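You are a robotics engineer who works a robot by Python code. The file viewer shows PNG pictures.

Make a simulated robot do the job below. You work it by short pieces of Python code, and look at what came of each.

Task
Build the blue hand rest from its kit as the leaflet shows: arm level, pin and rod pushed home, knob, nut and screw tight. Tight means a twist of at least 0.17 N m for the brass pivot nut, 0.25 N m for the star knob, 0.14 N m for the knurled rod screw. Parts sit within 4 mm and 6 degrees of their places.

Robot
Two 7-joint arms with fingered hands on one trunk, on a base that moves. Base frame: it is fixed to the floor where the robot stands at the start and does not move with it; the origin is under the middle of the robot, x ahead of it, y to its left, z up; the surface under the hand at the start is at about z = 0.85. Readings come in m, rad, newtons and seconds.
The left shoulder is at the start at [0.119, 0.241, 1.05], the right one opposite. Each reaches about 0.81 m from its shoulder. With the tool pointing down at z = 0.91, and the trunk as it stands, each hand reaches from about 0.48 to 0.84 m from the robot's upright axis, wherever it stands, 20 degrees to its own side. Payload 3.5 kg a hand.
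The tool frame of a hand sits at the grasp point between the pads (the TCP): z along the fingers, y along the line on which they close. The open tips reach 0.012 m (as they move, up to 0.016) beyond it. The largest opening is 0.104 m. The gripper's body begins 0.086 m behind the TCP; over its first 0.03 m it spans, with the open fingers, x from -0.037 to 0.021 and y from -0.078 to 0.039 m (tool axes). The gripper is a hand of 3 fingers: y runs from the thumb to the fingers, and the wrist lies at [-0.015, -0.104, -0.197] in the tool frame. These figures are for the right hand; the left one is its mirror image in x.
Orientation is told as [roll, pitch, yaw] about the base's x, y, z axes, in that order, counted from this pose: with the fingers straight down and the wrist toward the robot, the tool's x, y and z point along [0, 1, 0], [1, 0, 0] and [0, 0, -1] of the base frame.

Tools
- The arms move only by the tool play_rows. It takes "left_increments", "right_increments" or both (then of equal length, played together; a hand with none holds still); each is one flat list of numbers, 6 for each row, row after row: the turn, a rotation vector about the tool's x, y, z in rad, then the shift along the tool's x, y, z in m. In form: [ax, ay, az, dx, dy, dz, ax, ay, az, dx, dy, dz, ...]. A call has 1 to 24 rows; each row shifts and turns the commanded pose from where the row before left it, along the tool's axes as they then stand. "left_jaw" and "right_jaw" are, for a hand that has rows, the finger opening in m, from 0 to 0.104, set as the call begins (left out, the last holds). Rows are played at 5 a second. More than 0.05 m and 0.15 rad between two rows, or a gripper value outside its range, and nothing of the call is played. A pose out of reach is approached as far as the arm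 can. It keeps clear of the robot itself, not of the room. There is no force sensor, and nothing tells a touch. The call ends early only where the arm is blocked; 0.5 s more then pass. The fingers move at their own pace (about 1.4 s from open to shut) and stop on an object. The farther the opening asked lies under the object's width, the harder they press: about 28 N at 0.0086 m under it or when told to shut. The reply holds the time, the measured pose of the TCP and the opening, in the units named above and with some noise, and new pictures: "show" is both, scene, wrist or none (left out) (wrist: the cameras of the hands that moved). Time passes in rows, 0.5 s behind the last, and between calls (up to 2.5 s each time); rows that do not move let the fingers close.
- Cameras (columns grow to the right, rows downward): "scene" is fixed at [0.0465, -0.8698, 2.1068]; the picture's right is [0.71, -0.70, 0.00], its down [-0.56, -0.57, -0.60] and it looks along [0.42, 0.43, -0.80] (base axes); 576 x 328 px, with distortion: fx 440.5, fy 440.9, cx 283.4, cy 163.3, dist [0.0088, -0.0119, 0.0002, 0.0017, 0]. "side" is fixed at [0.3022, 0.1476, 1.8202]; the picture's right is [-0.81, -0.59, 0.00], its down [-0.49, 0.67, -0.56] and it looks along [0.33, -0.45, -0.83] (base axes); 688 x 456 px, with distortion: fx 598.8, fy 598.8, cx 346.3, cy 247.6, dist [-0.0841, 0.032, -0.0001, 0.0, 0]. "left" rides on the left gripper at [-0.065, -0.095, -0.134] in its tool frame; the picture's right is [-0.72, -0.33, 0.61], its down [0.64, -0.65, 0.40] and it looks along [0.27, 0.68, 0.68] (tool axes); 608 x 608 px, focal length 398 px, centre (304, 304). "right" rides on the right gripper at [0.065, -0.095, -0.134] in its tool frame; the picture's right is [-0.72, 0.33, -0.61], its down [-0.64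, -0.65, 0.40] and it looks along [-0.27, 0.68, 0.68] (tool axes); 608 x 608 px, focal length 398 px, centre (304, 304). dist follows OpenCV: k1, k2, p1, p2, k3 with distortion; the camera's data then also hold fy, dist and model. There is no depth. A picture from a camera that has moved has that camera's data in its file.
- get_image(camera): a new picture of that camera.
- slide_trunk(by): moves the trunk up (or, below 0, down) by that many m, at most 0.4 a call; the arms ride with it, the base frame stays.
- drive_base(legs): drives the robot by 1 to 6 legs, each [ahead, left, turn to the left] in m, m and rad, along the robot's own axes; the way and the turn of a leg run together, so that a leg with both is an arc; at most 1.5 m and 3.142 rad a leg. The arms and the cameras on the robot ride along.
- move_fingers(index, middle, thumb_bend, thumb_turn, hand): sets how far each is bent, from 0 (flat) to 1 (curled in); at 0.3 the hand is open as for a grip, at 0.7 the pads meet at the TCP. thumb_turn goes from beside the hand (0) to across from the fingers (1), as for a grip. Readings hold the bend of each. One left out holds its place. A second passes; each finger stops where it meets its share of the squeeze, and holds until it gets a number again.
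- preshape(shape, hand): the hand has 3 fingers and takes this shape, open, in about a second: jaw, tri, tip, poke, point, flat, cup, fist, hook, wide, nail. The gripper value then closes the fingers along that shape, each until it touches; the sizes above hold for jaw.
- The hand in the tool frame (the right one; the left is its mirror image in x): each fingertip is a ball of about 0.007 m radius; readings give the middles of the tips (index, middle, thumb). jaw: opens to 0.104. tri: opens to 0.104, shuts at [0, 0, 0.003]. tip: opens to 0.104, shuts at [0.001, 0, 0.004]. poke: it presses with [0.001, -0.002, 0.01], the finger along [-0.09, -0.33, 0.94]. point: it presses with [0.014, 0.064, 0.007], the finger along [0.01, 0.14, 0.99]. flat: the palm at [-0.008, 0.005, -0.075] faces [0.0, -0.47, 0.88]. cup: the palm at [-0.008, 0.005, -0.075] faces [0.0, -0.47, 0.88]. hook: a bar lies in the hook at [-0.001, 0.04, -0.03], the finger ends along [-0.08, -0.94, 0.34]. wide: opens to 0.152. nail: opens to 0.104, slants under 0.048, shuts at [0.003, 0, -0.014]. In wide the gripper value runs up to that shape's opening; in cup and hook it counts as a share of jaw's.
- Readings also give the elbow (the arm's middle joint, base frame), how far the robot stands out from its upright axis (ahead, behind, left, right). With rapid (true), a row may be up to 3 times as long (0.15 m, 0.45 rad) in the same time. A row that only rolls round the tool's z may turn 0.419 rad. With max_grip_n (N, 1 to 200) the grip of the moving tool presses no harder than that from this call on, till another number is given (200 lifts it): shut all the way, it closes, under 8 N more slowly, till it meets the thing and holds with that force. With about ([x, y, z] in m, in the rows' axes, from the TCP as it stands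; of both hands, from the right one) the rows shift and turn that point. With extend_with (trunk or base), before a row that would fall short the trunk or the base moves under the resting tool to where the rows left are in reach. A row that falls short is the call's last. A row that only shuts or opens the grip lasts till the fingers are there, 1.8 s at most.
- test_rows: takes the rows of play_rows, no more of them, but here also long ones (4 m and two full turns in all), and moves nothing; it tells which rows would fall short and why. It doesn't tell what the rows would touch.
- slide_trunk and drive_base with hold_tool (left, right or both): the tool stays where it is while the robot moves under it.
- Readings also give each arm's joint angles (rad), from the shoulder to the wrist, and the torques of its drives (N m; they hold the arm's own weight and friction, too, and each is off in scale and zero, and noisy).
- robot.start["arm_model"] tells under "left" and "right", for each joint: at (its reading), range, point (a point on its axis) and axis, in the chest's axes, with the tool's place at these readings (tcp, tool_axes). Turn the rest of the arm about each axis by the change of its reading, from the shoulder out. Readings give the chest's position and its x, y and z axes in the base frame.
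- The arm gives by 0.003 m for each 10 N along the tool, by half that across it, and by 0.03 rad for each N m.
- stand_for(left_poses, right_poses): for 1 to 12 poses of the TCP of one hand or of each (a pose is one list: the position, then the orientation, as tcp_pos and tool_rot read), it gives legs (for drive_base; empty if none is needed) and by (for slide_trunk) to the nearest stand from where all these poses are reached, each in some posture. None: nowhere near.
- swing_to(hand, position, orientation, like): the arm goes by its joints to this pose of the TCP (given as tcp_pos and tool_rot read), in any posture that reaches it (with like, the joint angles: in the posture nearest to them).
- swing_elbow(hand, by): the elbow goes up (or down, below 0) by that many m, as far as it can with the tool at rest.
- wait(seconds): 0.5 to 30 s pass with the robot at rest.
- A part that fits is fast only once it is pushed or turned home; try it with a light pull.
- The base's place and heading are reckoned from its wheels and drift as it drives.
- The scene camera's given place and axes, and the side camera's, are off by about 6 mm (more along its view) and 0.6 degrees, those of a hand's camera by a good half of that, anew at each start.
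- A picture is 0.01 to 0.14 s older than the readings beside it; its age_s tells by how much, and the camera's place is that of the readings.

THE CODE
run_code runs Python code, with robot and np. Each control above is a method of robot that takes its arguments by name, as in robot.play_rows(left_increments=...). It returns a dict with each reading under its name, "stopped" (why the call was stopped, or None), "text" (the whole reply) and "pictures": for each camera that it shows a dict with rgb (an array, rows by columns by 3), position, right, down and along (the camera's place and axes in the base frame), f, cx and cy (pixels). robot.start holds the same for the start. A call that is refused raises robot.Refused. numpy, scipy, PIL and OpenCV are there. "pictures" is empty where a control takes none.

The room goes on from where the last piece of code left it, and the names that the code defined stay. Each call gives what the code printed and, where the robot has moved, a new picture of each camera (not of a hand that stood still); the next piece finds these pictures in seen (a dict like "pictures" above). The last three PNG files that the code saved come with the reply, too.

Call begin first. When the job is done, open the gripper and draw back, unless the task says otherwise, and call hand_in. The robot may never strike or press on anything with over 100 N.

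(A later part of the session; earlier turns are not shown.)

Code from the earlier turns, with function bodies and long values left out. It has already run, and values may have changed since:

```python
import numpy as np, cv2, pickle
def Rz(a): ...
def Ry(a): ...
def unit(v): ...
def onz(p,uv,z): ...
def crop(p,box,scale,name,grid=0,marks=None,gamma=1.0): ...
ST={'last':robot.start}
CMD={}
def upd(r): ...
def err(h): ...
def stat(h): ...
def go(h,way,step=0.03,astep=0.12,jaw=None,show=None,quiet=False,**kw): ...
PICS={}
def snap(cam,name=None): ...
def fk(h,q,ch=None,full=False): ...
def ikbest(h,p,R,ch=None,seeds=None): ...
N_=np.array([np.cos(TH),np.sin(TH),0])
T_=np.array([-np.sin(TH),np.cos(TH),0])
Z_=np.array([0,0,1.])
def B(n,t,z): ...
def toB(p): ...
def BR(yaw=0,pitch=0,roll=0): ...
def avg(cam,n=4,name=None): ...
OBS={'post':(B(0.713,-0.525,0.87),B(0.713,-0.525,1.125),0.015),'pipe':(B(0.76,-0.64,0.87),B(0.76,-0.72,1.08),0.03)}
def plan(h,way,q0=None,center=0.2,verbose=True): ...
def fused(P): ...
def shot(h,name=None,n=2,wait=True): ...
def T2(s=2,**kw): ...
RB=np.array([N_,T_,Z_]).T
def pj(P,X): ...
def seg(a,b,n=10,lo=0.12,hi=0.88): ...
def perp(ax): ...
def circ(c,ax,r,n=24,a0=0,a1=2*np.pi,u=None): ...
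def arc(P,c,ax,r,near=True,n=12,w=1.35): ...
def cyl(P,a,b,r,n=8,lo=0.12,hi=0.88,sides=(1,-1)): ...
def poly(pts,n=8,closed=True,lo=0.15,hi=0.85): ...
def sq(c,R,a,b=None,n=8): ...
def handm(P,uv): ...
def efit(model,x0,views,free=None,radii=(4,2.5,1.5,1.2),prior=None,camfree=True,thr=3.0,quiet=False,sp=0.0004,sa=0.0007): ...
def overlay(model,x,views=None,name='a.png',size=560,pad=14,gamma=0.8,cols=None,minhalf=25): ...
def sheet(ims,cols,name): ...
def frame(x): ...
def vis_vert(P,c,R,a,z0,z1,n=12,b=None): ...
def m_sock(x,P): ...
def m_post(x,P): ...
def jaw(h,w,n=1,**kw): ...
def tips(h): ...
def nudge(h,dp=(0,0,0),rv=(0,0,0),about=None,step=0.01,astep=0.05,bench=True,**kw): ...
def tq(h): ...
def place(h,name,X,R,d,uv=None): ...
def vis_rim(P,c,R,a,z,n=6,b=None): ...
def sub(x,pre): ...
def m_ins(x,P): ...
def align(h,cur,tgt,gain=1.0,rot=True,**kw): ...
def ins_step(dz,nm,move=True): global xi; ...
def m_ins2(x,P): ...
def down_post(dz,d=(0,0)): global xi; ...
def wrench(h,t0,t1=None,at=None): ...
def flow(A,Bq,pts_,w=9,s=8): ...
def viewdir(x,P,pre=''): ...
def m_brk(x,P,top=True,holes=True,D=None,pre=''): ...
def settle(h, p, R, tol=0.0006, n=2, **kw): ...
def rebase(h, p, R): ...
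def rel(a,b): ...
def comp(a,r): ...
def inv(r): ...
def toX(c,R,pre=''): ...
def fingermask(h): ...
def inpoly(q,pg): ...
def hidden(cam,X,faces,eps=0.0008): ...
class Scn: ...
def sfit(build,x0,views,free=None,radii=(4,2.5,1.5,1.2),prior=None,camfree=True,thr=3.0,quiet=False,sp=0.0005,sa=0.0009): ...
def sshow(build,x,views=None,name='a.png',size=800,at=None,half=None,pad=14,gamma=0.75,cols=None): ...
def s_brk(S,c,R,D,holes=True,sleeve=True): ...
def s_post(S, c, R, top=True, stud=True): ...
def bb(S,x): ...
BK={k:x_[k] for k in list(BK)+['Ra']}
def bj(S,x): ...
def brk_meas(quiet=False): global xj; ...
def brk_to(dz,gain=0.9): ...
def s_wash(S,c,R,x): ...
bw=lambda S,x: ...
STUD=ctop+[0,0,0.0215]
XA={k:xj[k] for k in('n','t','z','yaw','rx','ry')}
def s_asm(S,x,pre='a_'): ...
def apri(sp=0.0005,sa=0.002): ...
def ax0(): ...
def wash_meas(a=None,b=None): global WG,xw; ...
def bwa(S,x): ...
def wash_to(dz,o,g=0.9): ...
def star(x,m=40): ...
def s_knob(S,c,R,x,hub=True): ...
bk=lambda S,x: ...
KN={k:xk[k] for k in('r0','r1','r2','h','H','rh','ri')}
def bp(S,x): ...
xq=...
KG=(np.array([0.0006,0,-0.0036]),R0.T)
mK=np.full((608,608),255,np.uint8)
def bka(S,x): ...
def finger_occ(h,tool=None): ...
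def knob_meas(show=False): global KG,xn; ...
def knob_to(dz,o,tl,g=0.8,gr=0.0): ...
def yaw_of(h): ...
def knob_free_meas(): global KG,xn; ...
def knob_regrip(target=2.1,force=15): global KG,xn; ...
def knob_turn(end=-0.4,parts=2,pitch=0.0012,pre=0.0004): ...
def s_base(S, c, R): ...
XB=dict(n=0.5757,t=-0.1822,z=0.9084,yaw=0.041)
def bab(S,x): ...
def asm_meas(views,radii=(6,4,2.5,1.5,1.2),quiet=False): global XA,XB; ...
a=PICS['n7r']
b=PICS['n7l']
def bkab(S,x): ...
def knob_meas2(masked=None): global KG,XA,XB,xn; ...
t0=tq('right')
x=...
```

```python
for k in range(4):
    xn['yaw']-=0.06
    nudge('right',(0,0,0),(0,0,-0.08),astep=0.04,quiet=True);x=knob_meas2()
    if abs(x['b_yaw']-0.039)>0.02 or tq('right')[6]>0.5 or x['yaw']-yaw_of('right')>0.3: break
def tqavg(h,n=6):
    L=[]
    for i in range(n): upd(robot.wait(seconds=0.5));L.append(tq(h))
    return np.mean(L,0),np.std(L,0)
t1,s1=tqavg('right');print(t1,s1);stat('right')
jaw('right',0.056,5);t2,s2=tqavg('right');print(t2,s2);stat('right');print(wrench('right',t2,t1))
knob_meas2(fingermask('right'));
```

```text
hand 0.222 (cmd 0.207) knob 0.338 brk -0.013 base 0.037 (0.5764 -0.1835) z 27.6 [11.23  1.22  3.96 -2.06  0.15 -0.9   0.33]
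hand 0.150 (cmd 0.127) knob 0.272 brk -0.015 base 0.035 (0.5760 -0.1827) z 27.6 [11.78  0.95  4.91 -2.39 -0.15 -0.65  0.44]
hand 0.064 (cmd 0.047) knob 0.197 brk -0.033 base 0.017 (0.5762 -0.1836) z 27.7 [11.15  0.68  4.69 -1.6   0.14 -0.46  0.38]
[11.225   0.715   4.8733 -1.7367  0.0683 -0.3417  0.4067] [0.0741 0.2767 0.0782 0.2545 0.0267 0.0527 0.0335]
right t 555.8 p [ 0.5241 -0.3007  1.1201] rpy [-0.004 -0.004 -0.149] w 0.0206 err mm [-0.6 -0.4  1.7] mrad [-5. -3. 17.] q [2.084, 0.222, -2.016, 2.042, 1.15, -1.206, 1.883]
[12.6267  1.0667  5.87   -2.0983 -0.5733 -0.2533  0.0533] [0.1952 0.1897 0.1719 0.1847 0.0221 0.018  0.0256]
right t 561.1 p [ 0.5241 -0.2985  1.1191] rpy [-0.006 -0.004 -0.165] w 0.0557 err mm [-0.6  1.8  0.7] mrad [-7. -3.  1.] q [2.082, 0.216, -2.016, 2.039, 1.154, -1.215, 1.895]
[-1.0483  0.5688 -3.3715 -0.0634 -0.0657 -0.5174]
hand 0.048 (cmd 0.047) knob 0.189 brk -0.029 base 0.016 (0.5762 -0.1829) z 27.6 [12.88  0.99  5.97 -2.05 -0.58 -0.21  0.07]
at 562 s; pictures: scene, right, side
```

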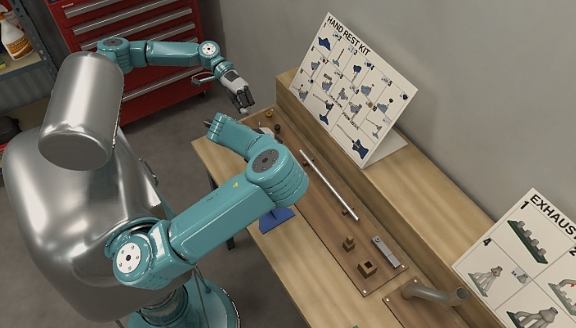

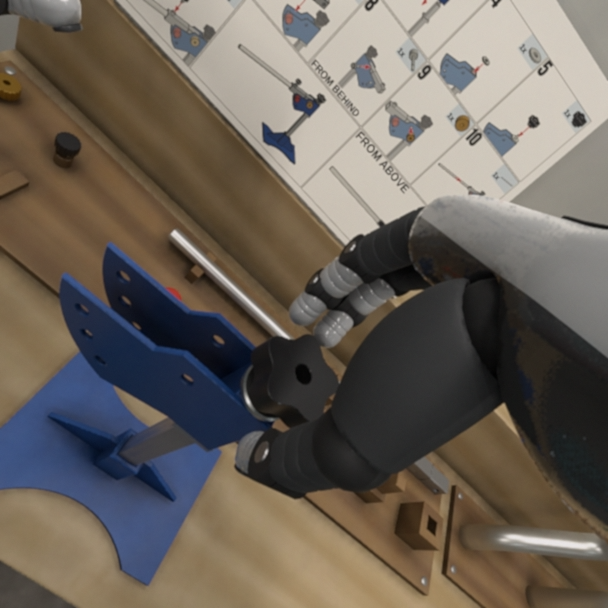

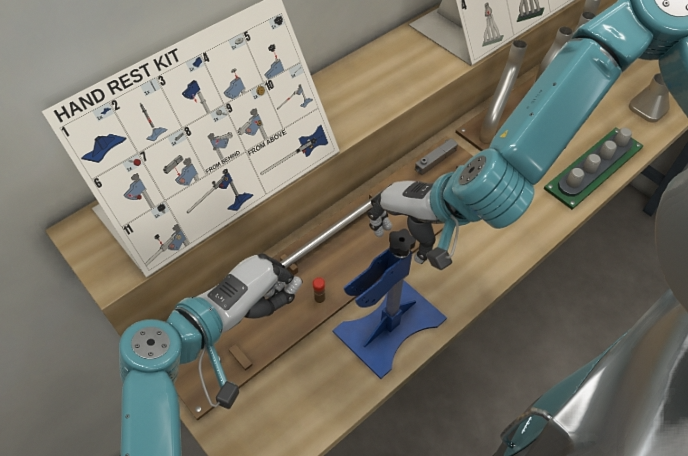

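```python
nudge('right',(0,0,0.06),step=0.015)
P=PICS['b2']
print('board edge',[toB(onz(P,(u/2,v/2),0.8623)).round(4) for u,v in[(511,10),(535,300),(556,590),(603,1200)]])
P=PICS['b1']
print('bench edge',[toB(onz(P,(u/2,v/2),0.8516)).round(4) for u,v in[(0,542),(450,868),(925,1214)]])
c=B(0.547,-0.183,1.0967);Ra=RB@Rz(-np.pi/2)
piv=c+Ra@[0,BK['yp'],BK['zp']];pinh=c+Ra@[0,BK['ya'],BK['za']]
def axial(zdir,roll):
    # tool z along zdir; roll=0: wrist toward the robot; roll>0: wrist swings up
    z=unit(zdir);f=unit(N_-(N_@z)*z);y=np.cos(roll)*f-np.sin(roll)*Z_;y=unit(y-(y@z)*z);return np.array([np.cross(y,z),y,z]).T
for h,X,zd in(('left',piv+T_*0.03,-T_),('left',pinh+T_*0.065,-T_),('right',piv-T_*0.025,T_),('right',piv-T_*0.075,T_)):
    for roll in np.arange(-1.6,2.5,0.4):
        m,q=ikbest(h,X,axial(zd,roll),seeds=[[0.3,0.4,-0.3,1.8,1,-0.8,0.3],[1.2,0.8,-1.2,1.8,1,-1,0.5],[0.3,0.4,-0.3,1.8,2,-0.8,-1]]);print(h,round(roll,1),round(m,2),q.round(2),toB(fk(h,q,full=True)[2][3]).round(2))
    print()
```

```text
right t 563.4 p [ 0.5233 -0.2986  1.1785] rpy [-0.006 -0.004 -0.165] w 0.0557 err mm [-1.4  1.7  0.1] mrad [-7. -3.  1.] q [2.203, 0.257, -1.911, 2.019, 1.335, -1.257, 1.766]
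board edge [array([0.6604, 0.1055, 0.8623]), array([ 0.6593, -0.0615,  0.8623]), array([ 0.657 , -0.1969,  0.8623]), array([ 0.6546, -0.4109,  0.8623])]
bench edge [array([ 0.484 , -0.0924,  0.8516]), array([ 0.4836, -0.2803,  0.8516]), array([ 0.4824, -0.5813,  0.8516])]
left -1.6 0.61 [ 0.85  0.48 -1.39  1.1   0.33  1.4   0.75] [0.39 0.18 1.12]
left -1.2 0.87 [ 0.8   0.58 -1.42  1.33  0.53  1.14  0.91] [0.37 0.21 1.12]
left -0.8 0.95 [ 0.74  0.69 -1.4   1.56  0.72  0.85  1.04] [0.35 0.24 1.12]
left -0.4 0.74 [ 0.69  0.77 -1.33  1.78  0.96  0.53  1.11] [0.34 0.26 1.12]
left -0.0 0.56 [ 0.44  0.76 -0.97  1.95  1.17  0.05  1.13] [0.29 0.26 1.1 ]
left 0.4 0.46 [ 0.31  0.66 -0.69  2.05  0.97 -0.45  1.61] [0.28 0.24 1.08]
left 0.8 0.44 [ 0.42  0.66 -0.67  2.07  1.07 -0.77  1.94] [0.3  0.24 1.09]
left 1.2 0.51 [ 0.63  0.7  -0.79  2.    1.32 -0.94  2.21] [0.34 0.25 1.12]
left 1.6 0.63 [ 0.6   0.51 -0.57  1.85  1.45 -1.35  2.37] [0.35 0.2  1.09]
left 2.0 0.52 [ 1.    0.67 -1.09  1.65  1.98 -1.18  2.48] [0.4  0.24 1.17]
left 2.4 0.4 [ 1.06  0.59 -1.15  1.42  2.24 -1.36  2.6 ] [0.42 0.21 1.18]

left -1.6 0.17 [ 0.73  0.01  0.06  0.53  2.13 -1.84 -1.88] [0.4  0.07 1.09]
left -1.2 0.38 [ 0.48 -0.02  0.09  0.96  2.14 -1.52 -1.4 ] [0.34 0.06 1.05]
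left -0.8 0.4 [ 0.3  -0.    0.05  1.27  2.06 -1.2  -0.94] [0.29 0.07 1.03]
left -0.4 0.5 [ 0.2   0.1  -0.08  1.52  1.92 -0.89 -0.41] [0.26 0.1  1.02]
left -0.0 0.78 [ 0.21  0.37 -0.33  1.71  1.73 -0.58  0.29] [0.26 0.17 1.03]
left 0.4 0.69 [ 0.53  0.76 -0.85  1.82  1.49 -0.3   1.22] [0.31 0.26 1.11]
left 0.8 0.68 [ 0.63  0.76 -0.84  1.83  1.41 -0.61  1.71] [0.33 0.26 1.12]
left 1.2 0.76 [ 0.75  0.73 -0.86  1.75  1.56 -0.9   1.96] [0.36 0.25 1.14]
left 1.6 0.86 [ 0.88  0.67 -0.92  1.58  1.77 -1.14  2.14] [0.39 0.24 1.15]
left 2.0 0.65 [ 1.    0.59 -1.    1.34  2.   -1.36  2.29] [0.42 0.21 1.17]
left 2.4 0.41 [ 1.08  0.47 -1.06  1.04  2.18 -1.59  2.45] [0.44 0.18 1.18]

right -1.6 0.59 [ 0.85  0.5  -1.39  1.1   0.33  1.42  0.76] [ 0.39 -0.53  1.12]
right -1.2 0.84 [ 0.8   0.61 -1.42  1.33  0.52  1.16  0.93] [ 0.37 -0.56  1.12]
right -0.8 0.42 [ 0.11  0.01 -0.04  1.56  2.07 -1.08 -0.89] [ 0.24 -0.42  1.01]
right -0.4 0.55 [ 0.03  0.14 -0.16  1.78  1.89 -0.77 -0.35] [ 0.21 -0.45  1.01]
right -0.0 0.56 [ 0.04  0.33 -0.29  1.95  1.49 -0.58  0.47] [ 0.21 -0.5   1.02]
right 0.4 0.46 [ 0.1   0.36 -0.29  2.06  1.11 -0.81  1.21] [ 0.23 -0.51  1.03]
right 0.8 0.44 [ 0.28  0.52 -0.43  2.07  1.1  -0.96  1.77] [ 0.27 -0.55  1.06]
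right 1.2 0.51 [ 0.43  0.53 -0.47  2.    1.25 -1.2   2.09] [ 0.31 -0.55  1.07]
right 1.6 0.66 [ 0.85  0.76 -0.97  1.85  1.7  -1.04  2.33] [ 0.37 -0.6   1.16]
right 2.0 0.55 [ 0.99  0.7  -1.08  1.65  2.   -1.2   2.45] [ 0.4  -0.59  1.17]
right 2.4 0.42 [ 1.05  0.62 -1.15  1.42  2.25 -1.38  2.58] [ 0.42 -0.57  1.18]

right -1.6 0.3 [ 0.42  0.08  0.03  1.09  2.27 -1.71 -1.66] [ 0.32 -0.44  1.04]
right -1.2 0.44 [ 0.26  0.04  0.09  1.32  2.2  -1.46 -1.25] [ 0.28 -0.43  1.02]
right -0.8 0.46 [ 0.12  0.05  0.08  1.55  2.08 -1.19 -0.83] [ 0.24 -0.43  1.01]
right -0.4 0.57 [ 0.02  0.17 -0.02  1.77  1.93 -0.9  -0.32] [ 0.21 -0.46  1.01]
right -0.0 0.57 [-0.    0.33 -0.12  1.94  1.62 -0.73  0.38] [ 0.2  -0.51  1.02]
right 0.4 0.47 [ 0.05  0.43 -0.16  2.05  1.3  -0.85  1.09] [ 0.22 -0.53  1.03]
right 0.8 0.45 [ 0.17  0.49 -0.2   2.06  1.23 -1.09  1.59] [ 0.25 -0.55  1.05]
right 1.2 0.52 [ 0.36  0.6  -0.33  1.99  1.37 -1.25  1.98] [ 0.29 -0.58  1.08]
right 1.6 0.67 [ 0.59  0.7  -0.55  1.84  1.63 -1.33  2.24] [ 0.33 -0.6   1.12]
right 2.0 0.65 [ 0.95  0.81 -1.03  1.64  2.07 -1.27  2.36] [ 0.38 -0.61  1.18]
right 2.4 0.48 [ 1.04  0.71 -1.12  1.41  2.29 -1.47  2.52] [ 0.4  -0.59  1.18]
at 563 s; pictures: scene, right, side
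```

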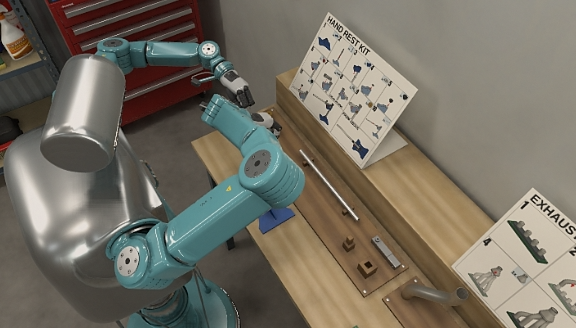

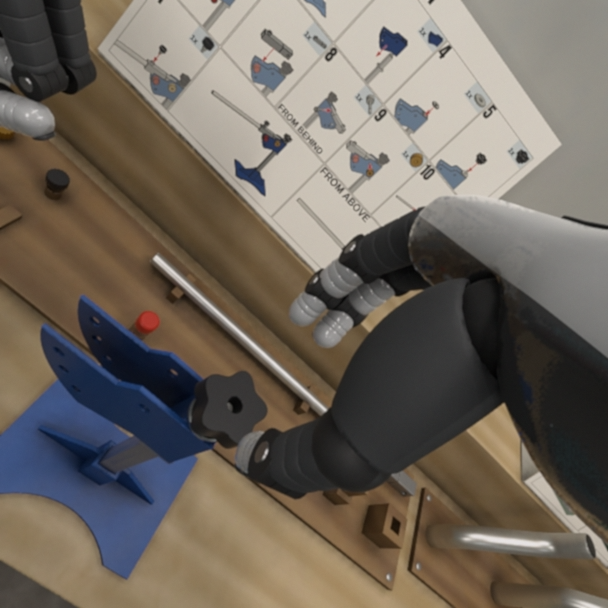

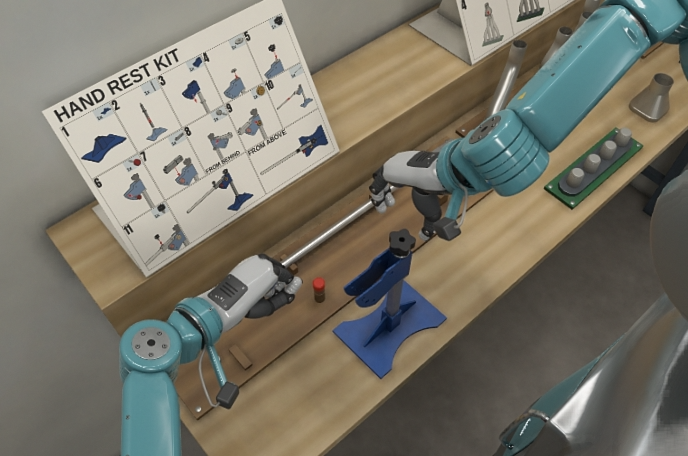

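```python
import inspect
import os
import types
s=snap('side','sd0');c=snap('scene','sc0')
crop(s,(60,100,560,400),2.4,'a.png');crop(c,(150,20,480,260),3,'b.png')
print(XA,XB,BK,xq,OBS,sep='\n')
print(ax0(),apri())
print({k:v for k,v in ST['last'].items() if k not in('pictures','text')})
```

```text
{'n': np.float64(0.5759884329989658), 't': np.float64(-0.18304055653385526), 'z': np.float64(1.0967475980523853), 'yaw': np.float64(-0.02880363366027233), 'rx': np.float64(0.0014120597682685115), 'ry': np.float64(0.00022405614628474897)}
{'n': np.float64(0.5762005834851275), 't': np.float64(-0.18294053990449777), 'z': np.float64(0.9082752493911833), 'yaw': np.float64(0.016224469598576517)}
{'w': np.float64(0.014316511701419909), 'wi': np.float64(0.01170435131522521), 'b': np.float64(0.00803975734584652), 'yb': np.float64(0.011193481019678247), 'y1': np.float64(0.03927409757613904), 'y2': np.float64(0.04884591285029405), 'z2': np.float64(-0.014131166011298197), 'y3': 0.0974, 'z3': np.float64(-0.018034135225585547), 'y4': 0.0557, 'z4': np.float64(-0.07694053979806742), 'y5': np.float64(0.018275428971099454), 'H': np.float64(0.059498623077763005), 'yp': np.float64(0.030174221356434078), 'zp': np.float64(-0.01538487730088154), 'rp': np.float64(0.0037472969050298074), 'ya': np.float64(0.0835799908146836), 'za': np.float64(-0.029740052780249673), 'yb2': np.float64(0.07590589785698994), 'zb2': np.float64(-0.04635885286024446), 'yc': np.float64(0.06345488660599923), 'zc': np.float64(-0.05953811228997322), 'rh': np.float64(0.003882639465238819), 'Ra': np.float64(0.06721405069820993)}
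{'n': np.float64(0.6996991205393789), 't': np.float64(-0.12178774871865312), 'z': np.float64(0.9173406340802455), 'rx': np.float64(0.0488055436888901), 'ry': np.float64(-0.014949775719806258), 'h': np.float64(0.0129593426585839), 'r': np.float64(0.010520998263550392), 'rs': np.float64(0.0028191808111842887), 'tn': np.float64(0.699767823495489), 'tt': np.float64(-0.1213644254289817), 'tz': np.float64(0.8940005123055267), 'tr': np.float64(0.009715102777977708)}
{'post': (array([ 0.5245, -0.2996,  0.86  ]), array([ 0.5245, -0.2996,  1.117 ]), 0.015), 'pipe': (array([ 0.6065, -0.8146,  0.86  ]), array([ 0.6032, -0.8773,  1.06  ]), 0.018), 'brk': (array([ 0.5249, -0.2977,  1.065 ]), array([ 0.5379, -0.2187,  1.06  ]), 0.035)}
{'a_n': np.float64(0.5759884329989658), 'a_t': np.float64(-0.18304055653385526), 'a_z': np.float64(1.0967475980523853), 'a_yaw': np.float64(-0.02880363366027233), 'a_rx': np.float64(0.0014120597682685115), 'a_ry': np.float64(0.00022405614628474897)} {'a_n': (np.float64(0.5759884329989658), 0.0005), 'a_t': (np.float64(-0.18304055653385526), 0.0005), 'a_z': (np.float64(1.0967475980523853), 0.0005), 'a_yaw': (np.float64(-0.02880363366027233), 0.002), 'a_rx': (np.float64(0.0014120597682685115), 0.002), 'a_ry': (np.float64(0.00022405614628474897), 0.002)}
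{'stopped': None, 'clock': 563.4, 'left_tcp_pos': [0.6167, -0.1491, 1.1103], 'left_tool_rot': [0.003, -0.652, -1.613], 'left_width': 0.096, 'left_shape': 'fist', 'left_bend': [1.0, 1.0, 0.86, 0.85], 'left_fingertips': [[-0.0056, -0.0053, -0.0579], [0.0096, -0.0068, -0.0568], [-0.0198, 0.0174, -0.0203]], 'left_joint angles': [1.14, 0.991, -1.223, 1.562, 2.581, -0.871, -1.433], 'left_joint torques': [10.71, 2.76, 6.39, 1.46, 0.69, 0.1, -0.06], 'left_elbow': [0.4187, 0.2246, 1.2339], 'right_tcp_pos': [0.5233, -0.2986, 1.1785], 'right_tool_rot': [-0.006, -0.004, -0.165], 'right_width': 0.0557, 'right_shape': 'tri', 'right_bend': [0.48, 0.49, 0.49, 1.0], 'right_fingertips': [[0.0079, 0.0351, 0.0034], [-0.0086, 0.0349, 0.0037], [-0.0002, -0.0352, 0.0026]], 'right_joint angles': [2.203, 0.257, -1.911, 2.019, 1.335, -1.257, 1.766], 'right_joint torques': [11.69, 0.75, 5.9, -2.84, -0.53, -0.18, 0.06], 'right_elbow': [0.3396, -0.5489, 1.4629], "right joints allow a turn about the tool's z of": [2.094, -3.84], 'trunk travel left (down, up)': [-0.404, 0.35], 'robot x, y, heading': [0.1097, -0.2032, -0.214], 'stands out': [0.513, 0.24, 0.548, 0.355], 'chest position': [0.1307, -0.2054, 1.3124], 'chest axes': [[0.9755, -0.2119, -0.0583], [0.2123, 0.9772, 0.0], [0.057, -0.0123, 0.9983]]}
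at 563 s; pictures: a.png, b.png
```

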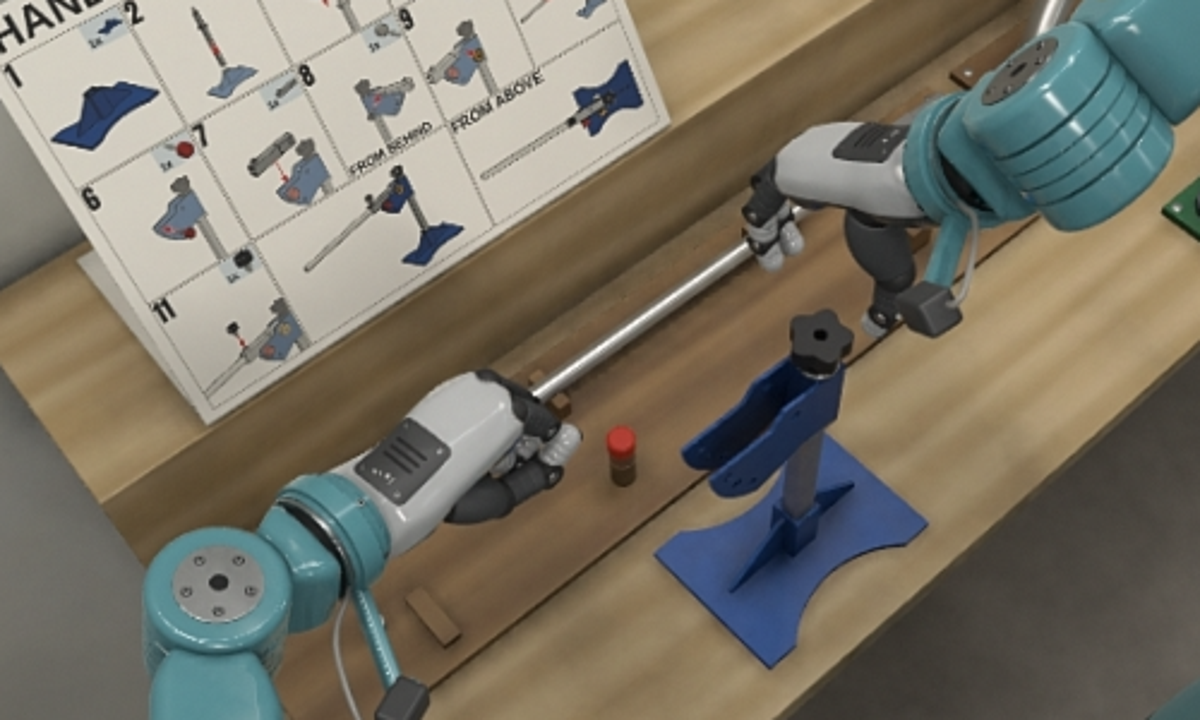

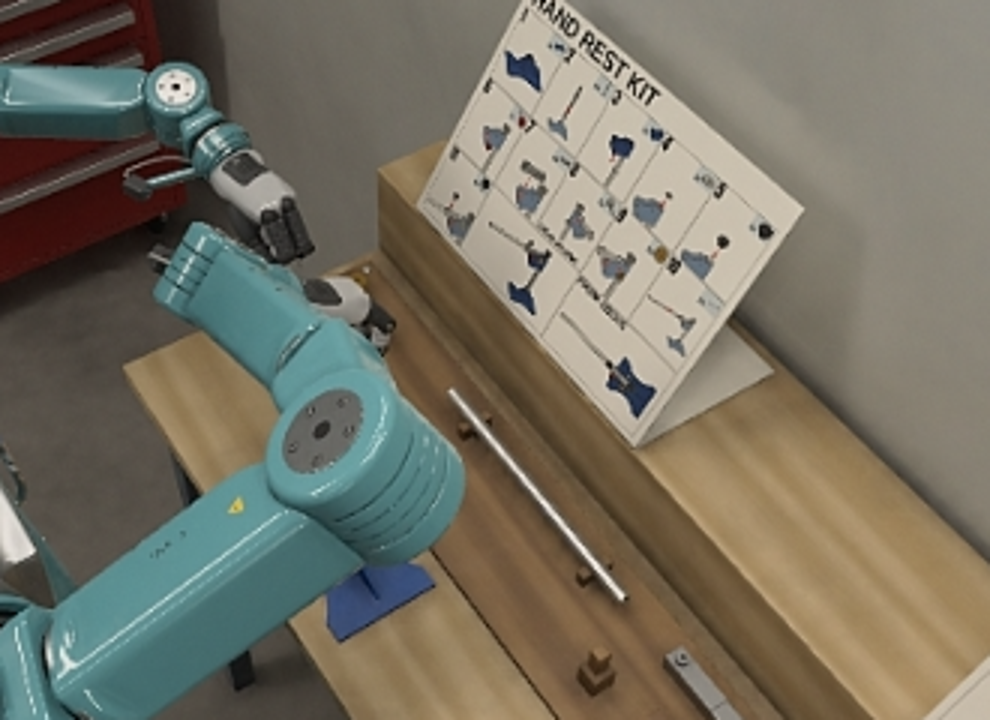

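```python
import dis,io
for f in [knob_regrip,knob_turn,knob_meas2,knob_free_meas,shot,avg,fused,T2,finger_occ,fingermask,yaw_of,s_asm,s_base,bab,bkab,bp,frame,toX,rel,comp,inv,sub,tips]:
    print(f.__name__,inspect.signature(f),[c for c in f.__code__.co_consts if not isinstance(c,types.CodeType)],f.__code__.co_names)
print(xn,KN)
s=io.StringIO();dis.dis(knob_regrip,file=s);print(' '.join(l.split('(')[-1].rstrip(')') if '(' in l else l.split()[1] if len(l.split())>1 else '' for l in s.getvalue().splitlines())[:3000])
```

```text
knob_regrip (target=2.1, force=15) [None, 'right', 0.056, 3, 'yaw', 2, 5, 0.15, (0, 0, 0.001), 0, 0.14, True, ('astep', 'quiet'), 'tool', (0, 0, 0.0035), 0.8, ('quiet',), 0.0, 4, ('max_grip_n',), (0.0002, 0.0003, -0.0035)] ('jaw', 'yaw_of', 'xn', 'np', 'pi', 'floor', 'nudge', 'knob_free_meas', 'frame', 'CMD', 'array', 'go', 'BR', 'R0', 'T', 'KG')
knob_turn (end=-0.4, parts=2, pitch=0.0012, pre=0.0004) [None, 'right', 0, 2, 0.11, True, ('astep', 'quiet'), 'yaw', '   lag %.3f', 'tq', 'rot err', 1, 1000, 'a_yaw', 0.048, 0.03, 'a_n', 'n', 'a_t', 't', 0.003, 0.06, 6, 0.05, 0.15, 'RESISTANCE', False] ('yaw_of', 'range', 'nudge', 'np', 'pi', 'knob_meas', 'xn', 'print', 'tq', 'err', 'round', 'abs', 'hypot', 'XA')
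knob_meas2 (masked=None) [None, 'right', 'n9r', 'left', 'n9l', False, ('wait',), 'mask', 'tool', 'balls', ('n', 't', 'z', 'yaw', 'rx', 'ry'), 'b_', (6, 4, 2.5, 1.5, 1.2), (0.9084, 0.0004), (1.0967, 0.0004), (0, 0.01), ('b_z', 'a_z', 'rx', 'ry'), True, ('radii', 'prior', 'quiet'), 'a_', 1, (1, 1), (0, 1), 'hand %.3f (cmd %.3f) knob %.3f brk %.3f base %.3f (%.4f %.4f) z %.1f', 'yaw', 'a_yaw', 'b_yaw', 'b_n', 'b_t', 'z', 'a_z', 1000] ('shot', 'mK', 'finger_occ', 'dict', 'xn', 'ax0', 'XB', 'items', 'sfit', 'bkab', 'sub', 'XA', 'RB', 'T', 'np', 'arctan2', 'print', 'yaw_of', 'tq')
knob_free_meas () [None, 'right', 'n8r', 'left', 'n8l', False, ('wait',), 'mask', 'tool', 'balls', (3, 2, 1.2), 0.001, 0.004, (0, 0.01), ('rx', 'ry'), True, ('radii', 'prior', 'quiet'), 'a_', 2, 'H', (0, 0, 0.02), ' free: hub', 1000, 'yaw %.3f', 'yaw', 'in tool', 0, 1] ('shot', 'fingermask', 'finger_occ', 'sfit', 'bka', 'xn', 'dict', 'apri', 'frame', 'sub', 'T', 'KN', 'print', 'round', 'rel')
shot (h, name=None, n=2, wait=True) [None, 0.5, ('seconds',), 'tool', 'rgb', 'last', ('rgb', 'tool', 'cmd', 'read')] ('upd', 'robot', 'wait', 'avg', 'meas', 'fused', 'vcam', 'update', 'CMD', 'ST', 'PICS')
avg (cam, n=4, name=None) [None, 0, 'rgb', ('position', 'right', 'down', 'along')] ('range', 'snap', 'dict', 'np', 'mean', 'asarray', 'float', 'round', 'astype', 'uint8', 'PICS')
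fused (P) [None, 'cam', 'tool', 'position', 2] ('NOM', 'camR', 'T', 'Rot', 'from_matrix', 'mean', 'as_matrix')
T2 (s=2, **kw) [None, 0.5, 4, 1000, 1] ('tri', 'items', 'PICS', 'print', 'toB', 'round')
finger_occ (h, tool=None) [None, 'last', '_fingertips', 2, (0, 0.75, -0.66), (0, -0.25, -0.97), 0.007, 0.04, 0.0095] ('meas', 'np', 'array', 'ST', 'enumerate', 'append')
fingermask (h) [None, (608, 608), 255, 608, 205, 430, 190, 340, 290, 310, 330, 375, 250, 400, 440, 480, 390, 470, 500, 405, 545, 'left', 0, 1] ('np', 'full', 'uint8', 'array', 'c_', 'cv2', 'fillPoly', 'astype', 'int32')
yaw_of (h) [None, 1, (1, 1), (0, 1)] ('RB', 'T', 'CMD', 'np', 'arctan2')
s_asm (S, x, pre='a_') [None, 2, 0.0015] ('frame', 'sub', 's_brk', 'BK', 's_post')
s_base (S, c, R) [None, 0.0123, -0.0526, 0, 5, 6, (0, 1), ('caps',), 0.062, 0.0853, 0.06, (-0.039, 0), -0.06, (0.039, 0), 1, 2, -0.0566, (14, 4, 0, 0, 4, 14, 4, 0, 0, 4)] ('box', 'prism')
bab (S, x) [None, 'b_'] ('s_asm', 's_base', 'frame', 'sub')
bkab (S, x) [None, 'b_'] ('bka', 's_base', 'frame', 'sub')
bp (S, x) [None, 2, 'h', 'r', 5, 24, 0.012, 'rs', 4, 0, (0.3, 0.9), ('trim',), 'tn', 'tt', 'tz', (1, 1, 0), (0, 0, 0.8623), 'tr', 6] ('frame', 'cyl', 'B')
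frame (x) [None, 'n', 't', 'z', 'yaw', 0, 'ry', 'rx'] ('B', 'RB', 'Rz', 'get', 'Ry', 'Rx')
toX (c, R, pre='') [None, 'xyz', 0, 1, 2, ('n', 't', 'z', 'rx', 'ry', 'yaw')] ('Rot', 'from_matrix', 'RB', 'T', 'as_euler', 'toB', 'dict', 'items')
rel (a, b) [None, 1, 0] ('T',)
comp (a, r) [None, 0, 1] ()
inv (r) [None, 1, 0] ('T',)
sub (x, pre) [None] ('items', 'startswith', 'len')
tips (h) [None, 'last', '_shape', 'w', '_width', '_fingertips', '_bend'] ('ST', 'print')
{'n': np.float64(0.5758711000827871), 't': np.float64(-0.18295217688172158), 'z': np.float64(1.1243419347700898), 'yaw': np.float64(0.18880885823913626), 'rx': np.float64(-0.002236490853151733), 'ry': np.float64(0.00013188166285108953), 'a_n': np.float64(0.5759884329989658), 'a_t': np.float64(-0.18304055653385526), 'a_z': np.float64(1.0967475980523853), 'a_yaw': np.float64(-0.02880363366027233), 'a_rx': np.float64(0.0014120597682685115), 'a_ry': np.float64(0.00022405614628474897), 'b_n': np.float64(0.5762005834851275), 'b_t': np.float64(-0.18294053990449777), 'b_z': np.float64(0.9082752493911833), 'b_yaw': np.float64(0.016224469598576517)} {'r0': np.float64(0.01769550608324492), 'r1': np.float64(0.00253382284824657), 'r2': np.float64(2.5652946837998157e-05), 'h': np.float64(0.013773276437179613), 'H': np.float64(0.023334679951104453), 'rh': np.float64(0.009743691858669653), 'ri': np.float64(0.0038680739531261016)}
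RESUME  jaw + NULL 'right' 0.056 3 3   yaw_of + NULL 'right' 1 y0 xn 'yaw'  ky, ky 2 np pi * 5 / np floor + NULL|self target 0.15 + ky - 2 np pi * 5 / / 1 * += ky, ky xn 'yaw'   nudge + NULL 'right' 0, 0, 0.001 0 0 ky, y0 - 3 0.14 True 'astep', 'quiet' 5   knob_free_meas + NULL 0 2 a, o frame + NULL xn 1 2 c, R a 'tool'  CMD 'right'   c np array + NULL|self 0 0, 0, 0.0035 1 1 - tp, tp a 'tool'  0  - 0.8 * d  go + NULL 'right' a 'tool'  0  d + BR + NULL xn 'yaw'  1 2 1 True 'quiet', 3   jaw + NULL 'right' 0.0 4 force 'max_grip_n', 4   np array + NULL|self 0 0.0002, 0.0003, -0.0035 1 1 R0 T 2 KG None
at 563 s; pictures: none, as the robot has not moved
```

```python
CMD['right']=shot('right')['tool']
c,Rk=frame(xn)
yk=xn['yaw']+2*np.pi/5
plan('right',[(c+[0,0,0.05],BR(yk)),(c+[0,0,0.0],BR(yk)),(B(0.548,-0.183,1.121),BR(yk-0.7)),(B(0.548,-0.183,1.121),BR(yk-1.62))])
go('right',[(c+[0,0,0.04],BR(yk))],astep=0.14)
xn['yaw']=yk
go('right',[(c+[0,0,0.012],BR(yk))],step=0.01)
a,o=knob_free_meas()
sshow(bka,xn,size=600)
```

```text
plan [ 0.576 -0.183  1.174] clear 0.092 palm-post margin 0.45 err 0.0000 [ 1.55  0.5  -1.27  1.78  1.67 -1.21 -0.19]
 plan [ 0.576 -0.183  1.124] clear 0.045 palm-post margin 0.72 err 0.0000 [ 1.43  0.51 -1.28  1.8   1.57 -1.16 -0.21]
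 plan [ 0.548 -0.183  1.121] clear 0.045 palm-post margin 0.36 err 0.0000 [ 1.53  0.53 -1.44  2.15  1.04 -1.27  0.92]
 plan [ 0.548 -0.183  1.121] clear 0.054 palm-post margin 0.33 err 0.0000 [ 1.94  0.2  -1.82  2.08  1.17 -1.57  2.08]
right t 566.2 p [ 0.5241 -0.3008  1.1646] rpy [-0.001 -0.005  1.237] w 0.0557 err mm [-0.1 -0.2  0.3] mrad [ 4. -3.  5.] q [1.864, 0.529, -1.7, 1.775, 1.939, -0.892, -0.288]
right t 567.3 p [ 0.5246 -0.3034  1.1379] rpy [-0.001 -0.004  1.234] w 0.0557 err mm [ 0.4 -2.8  1.6] mrad [ 3. -2.  2.] q [1.836, 0.536, -1.721, 1.794, 1.897, -0.859, -0.276]
 free: hub [  0.01  -0.61 -15.7 ] yaw 1.437 in tool [ 1.3  0.8 12.8]
at 568 s; pictures: scene, right, side, a.png
```

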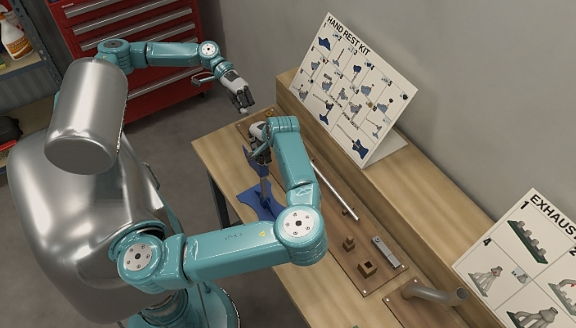

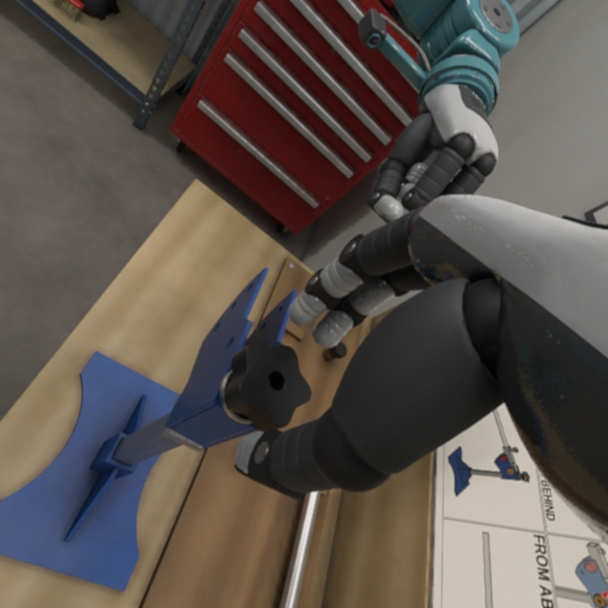

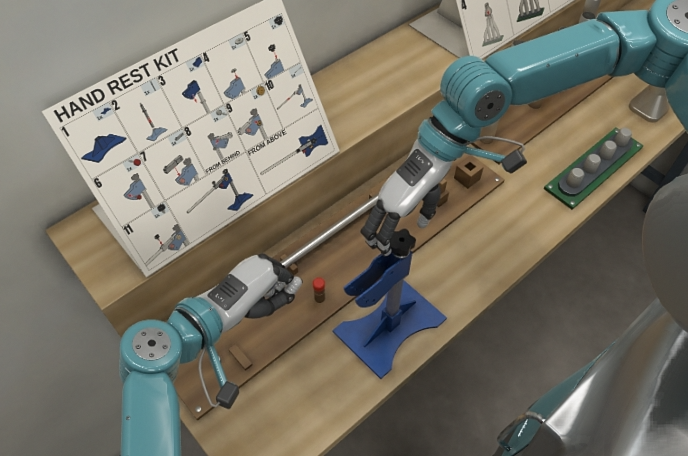

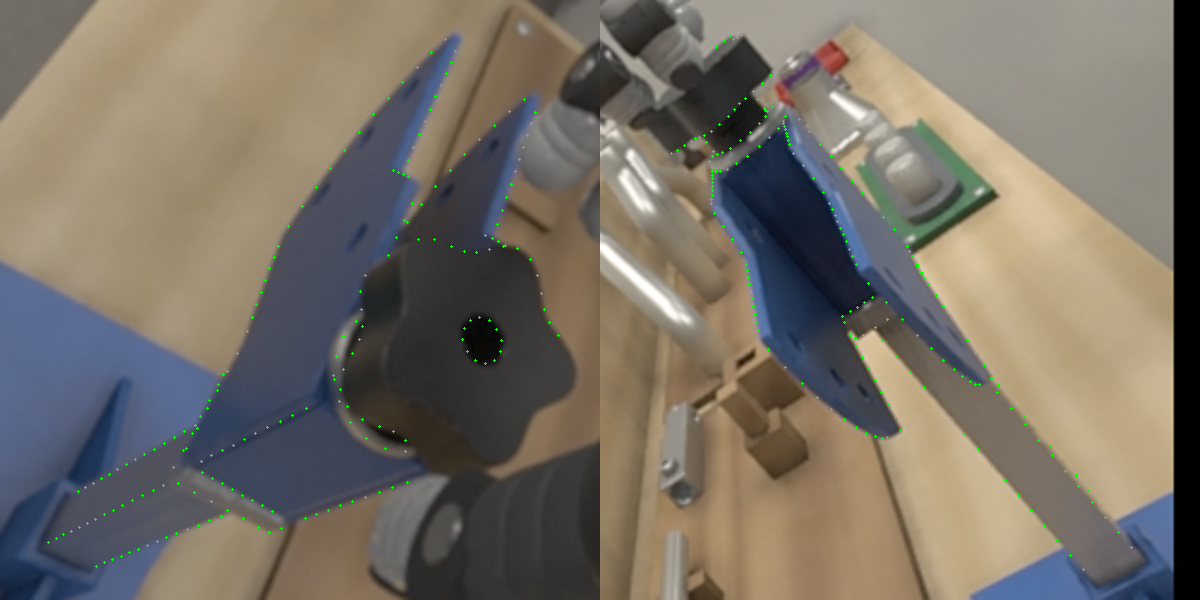

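```python
c,Rk=frame(xn)
align('right',a['tool'],(c+[0,0,-0.0033],BR(xn['yaw'])),gain=1.0,step=0.006)
a=settle('right',c+[0,0,-0.0033],BR(xn['yaw']))
jaw('right',0.0,4,max_grip_n=26);tips('right')
t0=tq('right')
nudge('right',(-0.006,0,0),(0,0,-0.16),step=0.002,astep=0.04)
knob_meas2();print(wrench('right',t0))
sshow(bkab,xn,size=600)
```

```text
right t 568.8 p [ 0.5244 -0.2991  1.1222] rpy [ 0.    -0.002  1.226] w 0.0557 err mm [1.1 0.3 1.9] mrad [ 4. -2.  3.] q [1.831, 0.536, -1.731, 1.812, 1.866, -0.838, -0.246]
settled [-1.   0.2 -0.4] [-3.1 -1.  -0.5]
tri w 0.0227 [[0.0098, 0.0187, 0.0049], [-0.0077, 0.0191, 0.0031], [0.001, -0.0195, 0.0025]] [0.61, 0.61, 0.6, 1.0]
right t 575.2 p [ 0.5194 -0.2989  1.1205] rpy [-0.006 -0.005  1.069] w 0.0218 err mm [2.2 0.7 0.1] mrad [ 2. -5.  1.] q [1.888, 0.552, -1.792, 1.909, 1.702, -0.771, 0.056]
hand 1.284 (cmd 1.281) knob 1.437 brk -0.021 base 0.011 (0.5754 -0.1835) z 27.6 [12.36 -1.3   7.64 -0.42  0.68  0.26  0.29]
[-1.8985  0.6931 -2.174   0.0585  0.0961 -0.2114]
at 576 s; pictures: scene, right, side, a.png
```

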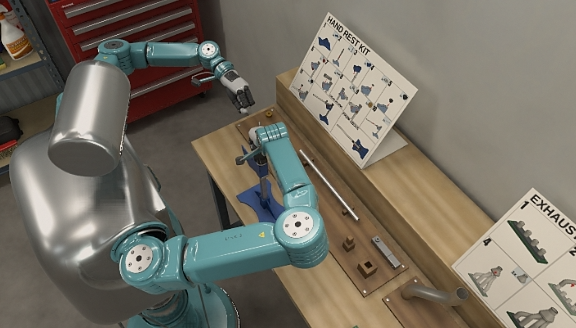

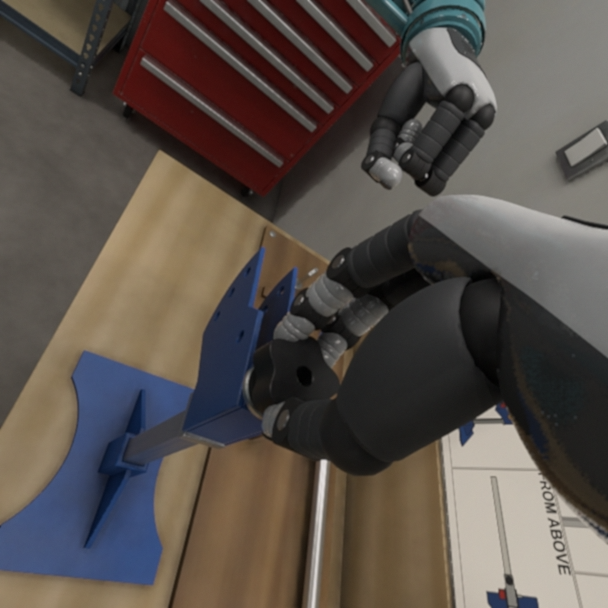

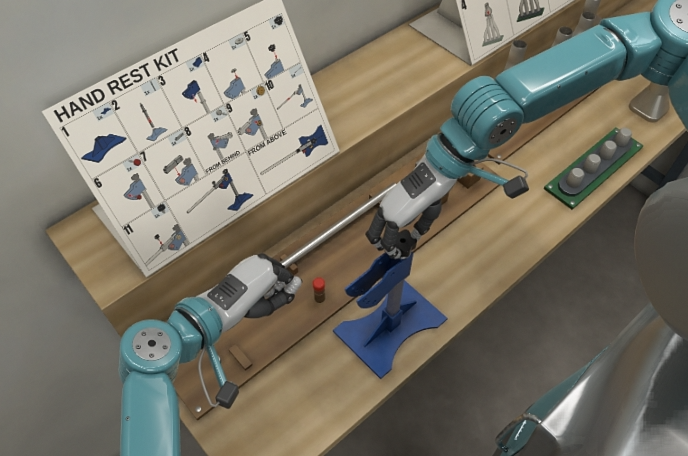

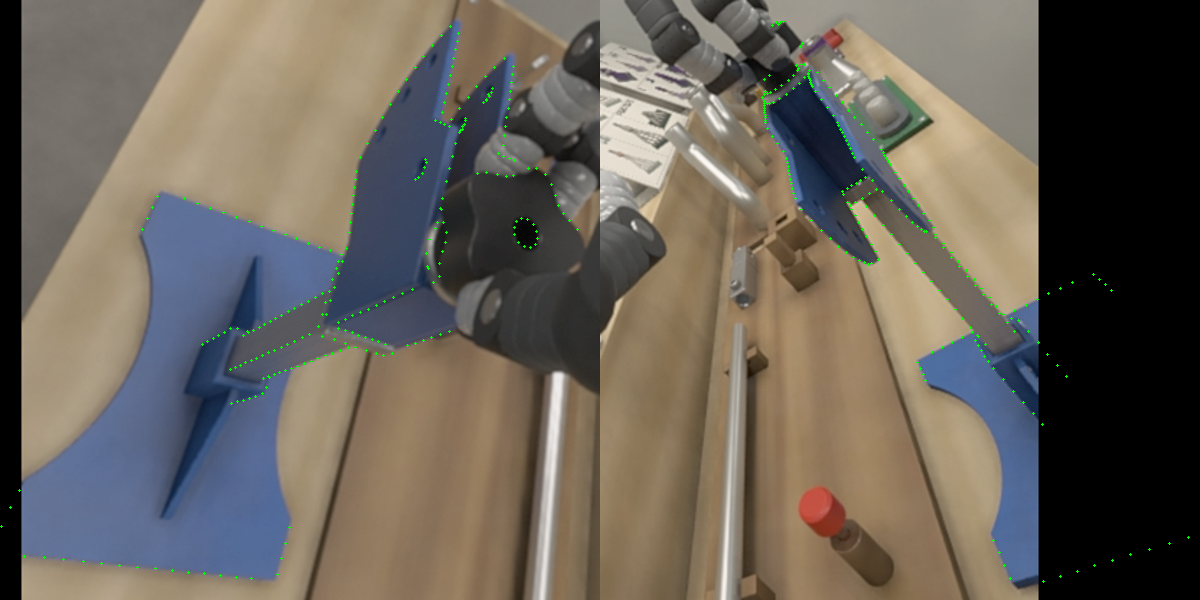

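```python
def rig(S,x):
    # whole stand as one body, origin at the socket top; 'pl' is the play of the bracket
    c,R=frame(x);s_base(S,c,R)
    ca=c+R@[0,0,0.1884];Ra=R@Rz(x['pl'])
    s_brk(S,ca,Ra,BK);s_post(S,ca-Ra[:,2]*0.0015,Ra,top=False,stud=False)
XS=dict(n=0.5754,t=-0.1835,z=0.9083,yaw=0.011,rx=0,ry=0,pl=-0.035)
def stand_meas(hs=('right','left'),radii=(8,5,3,1.5,1.2),pred=None,show=True,extra=[]):
    global XS
    V=[]
    for i,h in enumerate(hs):
        P=shot(h,'s'+h[0],wait=(i==0));P['mask']=fingermask(h);V.append(P)
    x=dict(XS)
    for k,v in (pred or {}).items(): x[k]+=v
    XS=sfit(rig,x,V+extra,radii=radii,prior={'z':(0.9083,0.002),'pl':(x['pl'],0.02)})
    if show: sshow(rig,XS,size=600)
    return XS
nudge('right',(0,0,0),(0,0,-0.16),step=0.002,astep=0.04)
stand_meas();print(wrench('right',t0),tq('right'));tips('right')
```

```text
right t 577.0 p [ 0.518  -0.3009  1.1195] rpy [ 0.    -0.001  0.918] w 0.0211 err mm [ 0.8 -1.3 -0.9] mrad [ 2.  2. 10.] q [1.93, 0.55, -1.843, 1.97, 1.548, -0.747, 0.346]
fit n=0.5718(0.4) t=-0.1856(0.4) z=0.9074(0.4) yaw=-0.0841(1.3) rx=-0.0002(0.8) ry=-0.0020(0.8) pl=-0.0191(1.4) | used [184, 154] of [266, 219] rms 0.24
[-0.3853  3.4402 -6.0787  0.3235 -0.4219 -0.6755] [12.3  -1.61  6.74 -0.98  0.24  0.74  0.44]
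tri w 0.021 [[0.0108, 0.0164, 0.0039], [-0.0099, 0.0176, 0.0032], [-0.0023, -0.0198, 0.0026]] [0.62, 0.62, 0.59, 1.0]
at 578 s; pictures: scene, right, side, a.png
```

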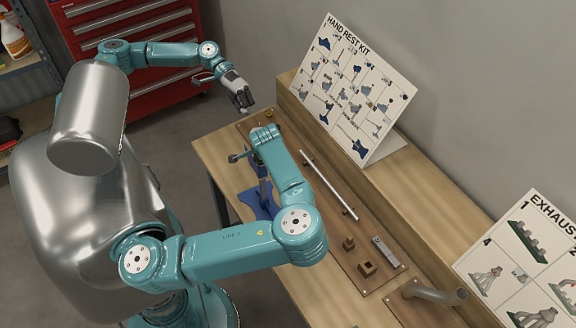

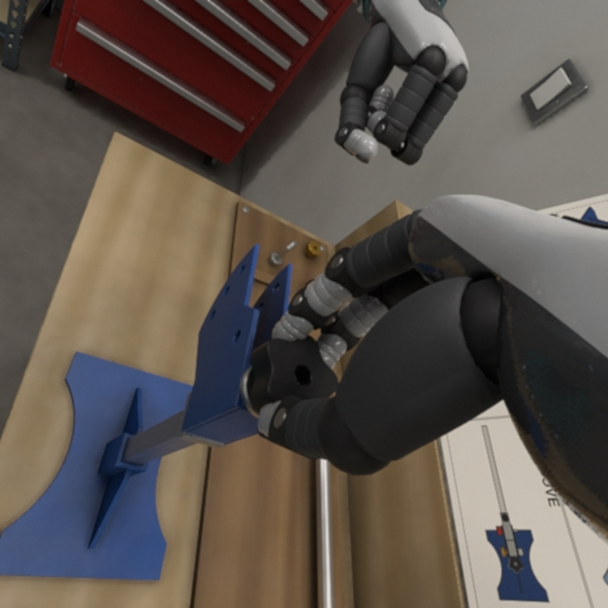

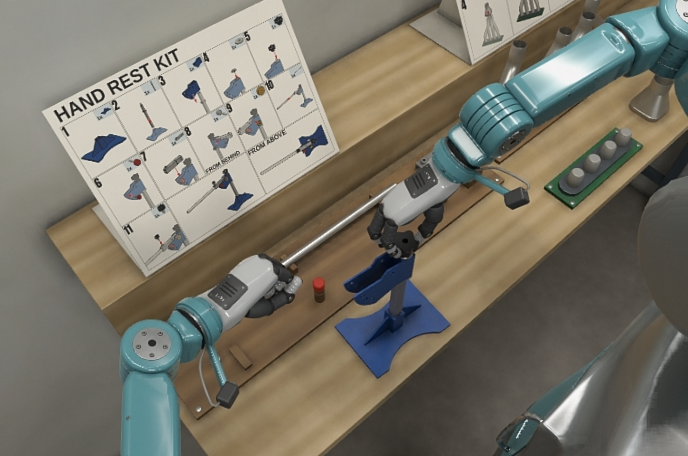

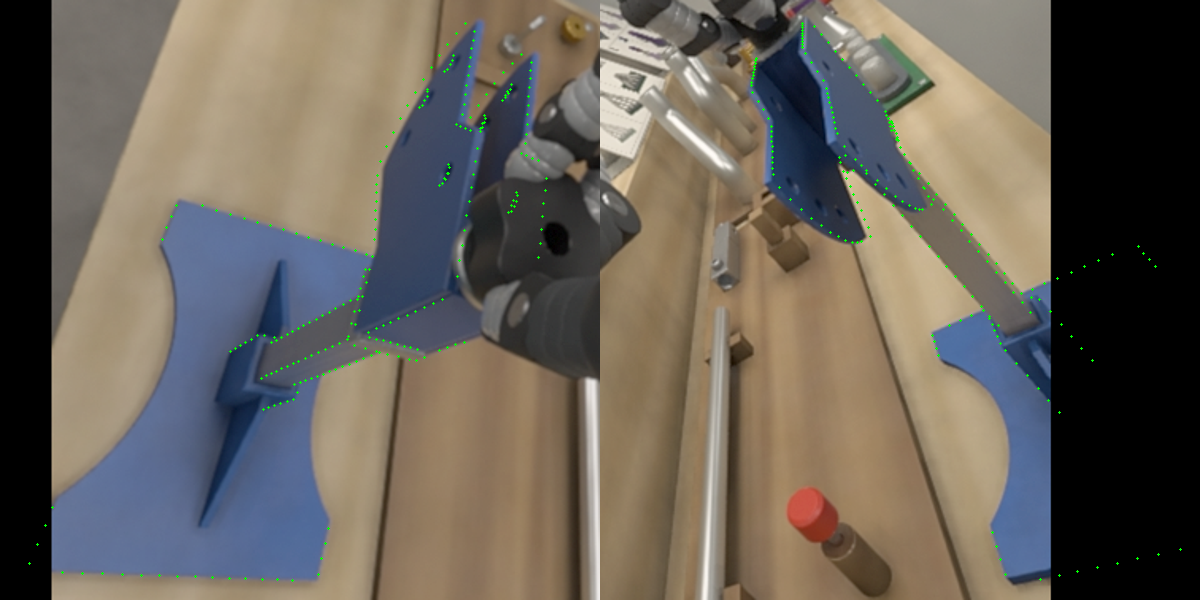

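```python
XS['pl']=-0.04
for i in range(3):
    nudge('right',(-0.008,0.0005,0.0002),(0,0,-0.17),step=0.002,astep=0.04,quiet=True)
    XS['pl']=-0.04
    stand_meas(pred={'yaw':-0.17,'n':-0.008},show=(i==2));print(tq('right'),(toB(err('right')[0])*1000).round(1))
    th=abs(XS['yaw']);print('corner n',XS['n']+0.062*np.cos(th)+0.0855*np.sin(th))
    if max(abs(XS['rx']),abs(XS['ry']))>0.015 or tq('right')[6]>0.65: print('STOP');sshow(rig,XS,size=600);break
```

```text
fit n=0.5620(0.4) t=-0.1820(0.5) z=0.9084(0.4) yaw=-0.4037(8.7) rx=0.0052(1.0) ry=-0.0014(1.0) pl=0.0891(8.8) | used [112, 87] of [249, 270] rms 0.26
[13.39 -1.3   7.98 -0.55  0.09  0.7   0.24] [ 2.6 -0.1 -0. ]
corner n 0.6525938568128234
fit n=0.5603(0.4) t=-0.1818(0.4) z=0.9089(0.4) yaw=-0.5447(1.4) rx=0.0084(0.7) ry=-0.0126(0.8) pl=-0.0342(1.5) | used [205, 216] of [247, 273] rms 0.23
[11.53 -0.67  6.6   0.39  0.58  0.42  0.25] [ 3.   1.8 -0.5]
corner n 0.6576771733652426
fit n=0.5522(0.4) t=-0.1847(0.4) z=0.9089(0.4) yaw=-0.6530(1.5) rx=0.0064(0.7) ry=-0.0120(0.8) pl=-0.0342(1.6) | used [202, 206] of [250, 270] rms 0.22
[11.54 -0.83  6.64 -0.02  0.31  0.68  0.29] [ 2.6 -1.  -0. ]
corner n 0.6533833195385031
at 584 s; pictures: scene, right, side, a.png
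```

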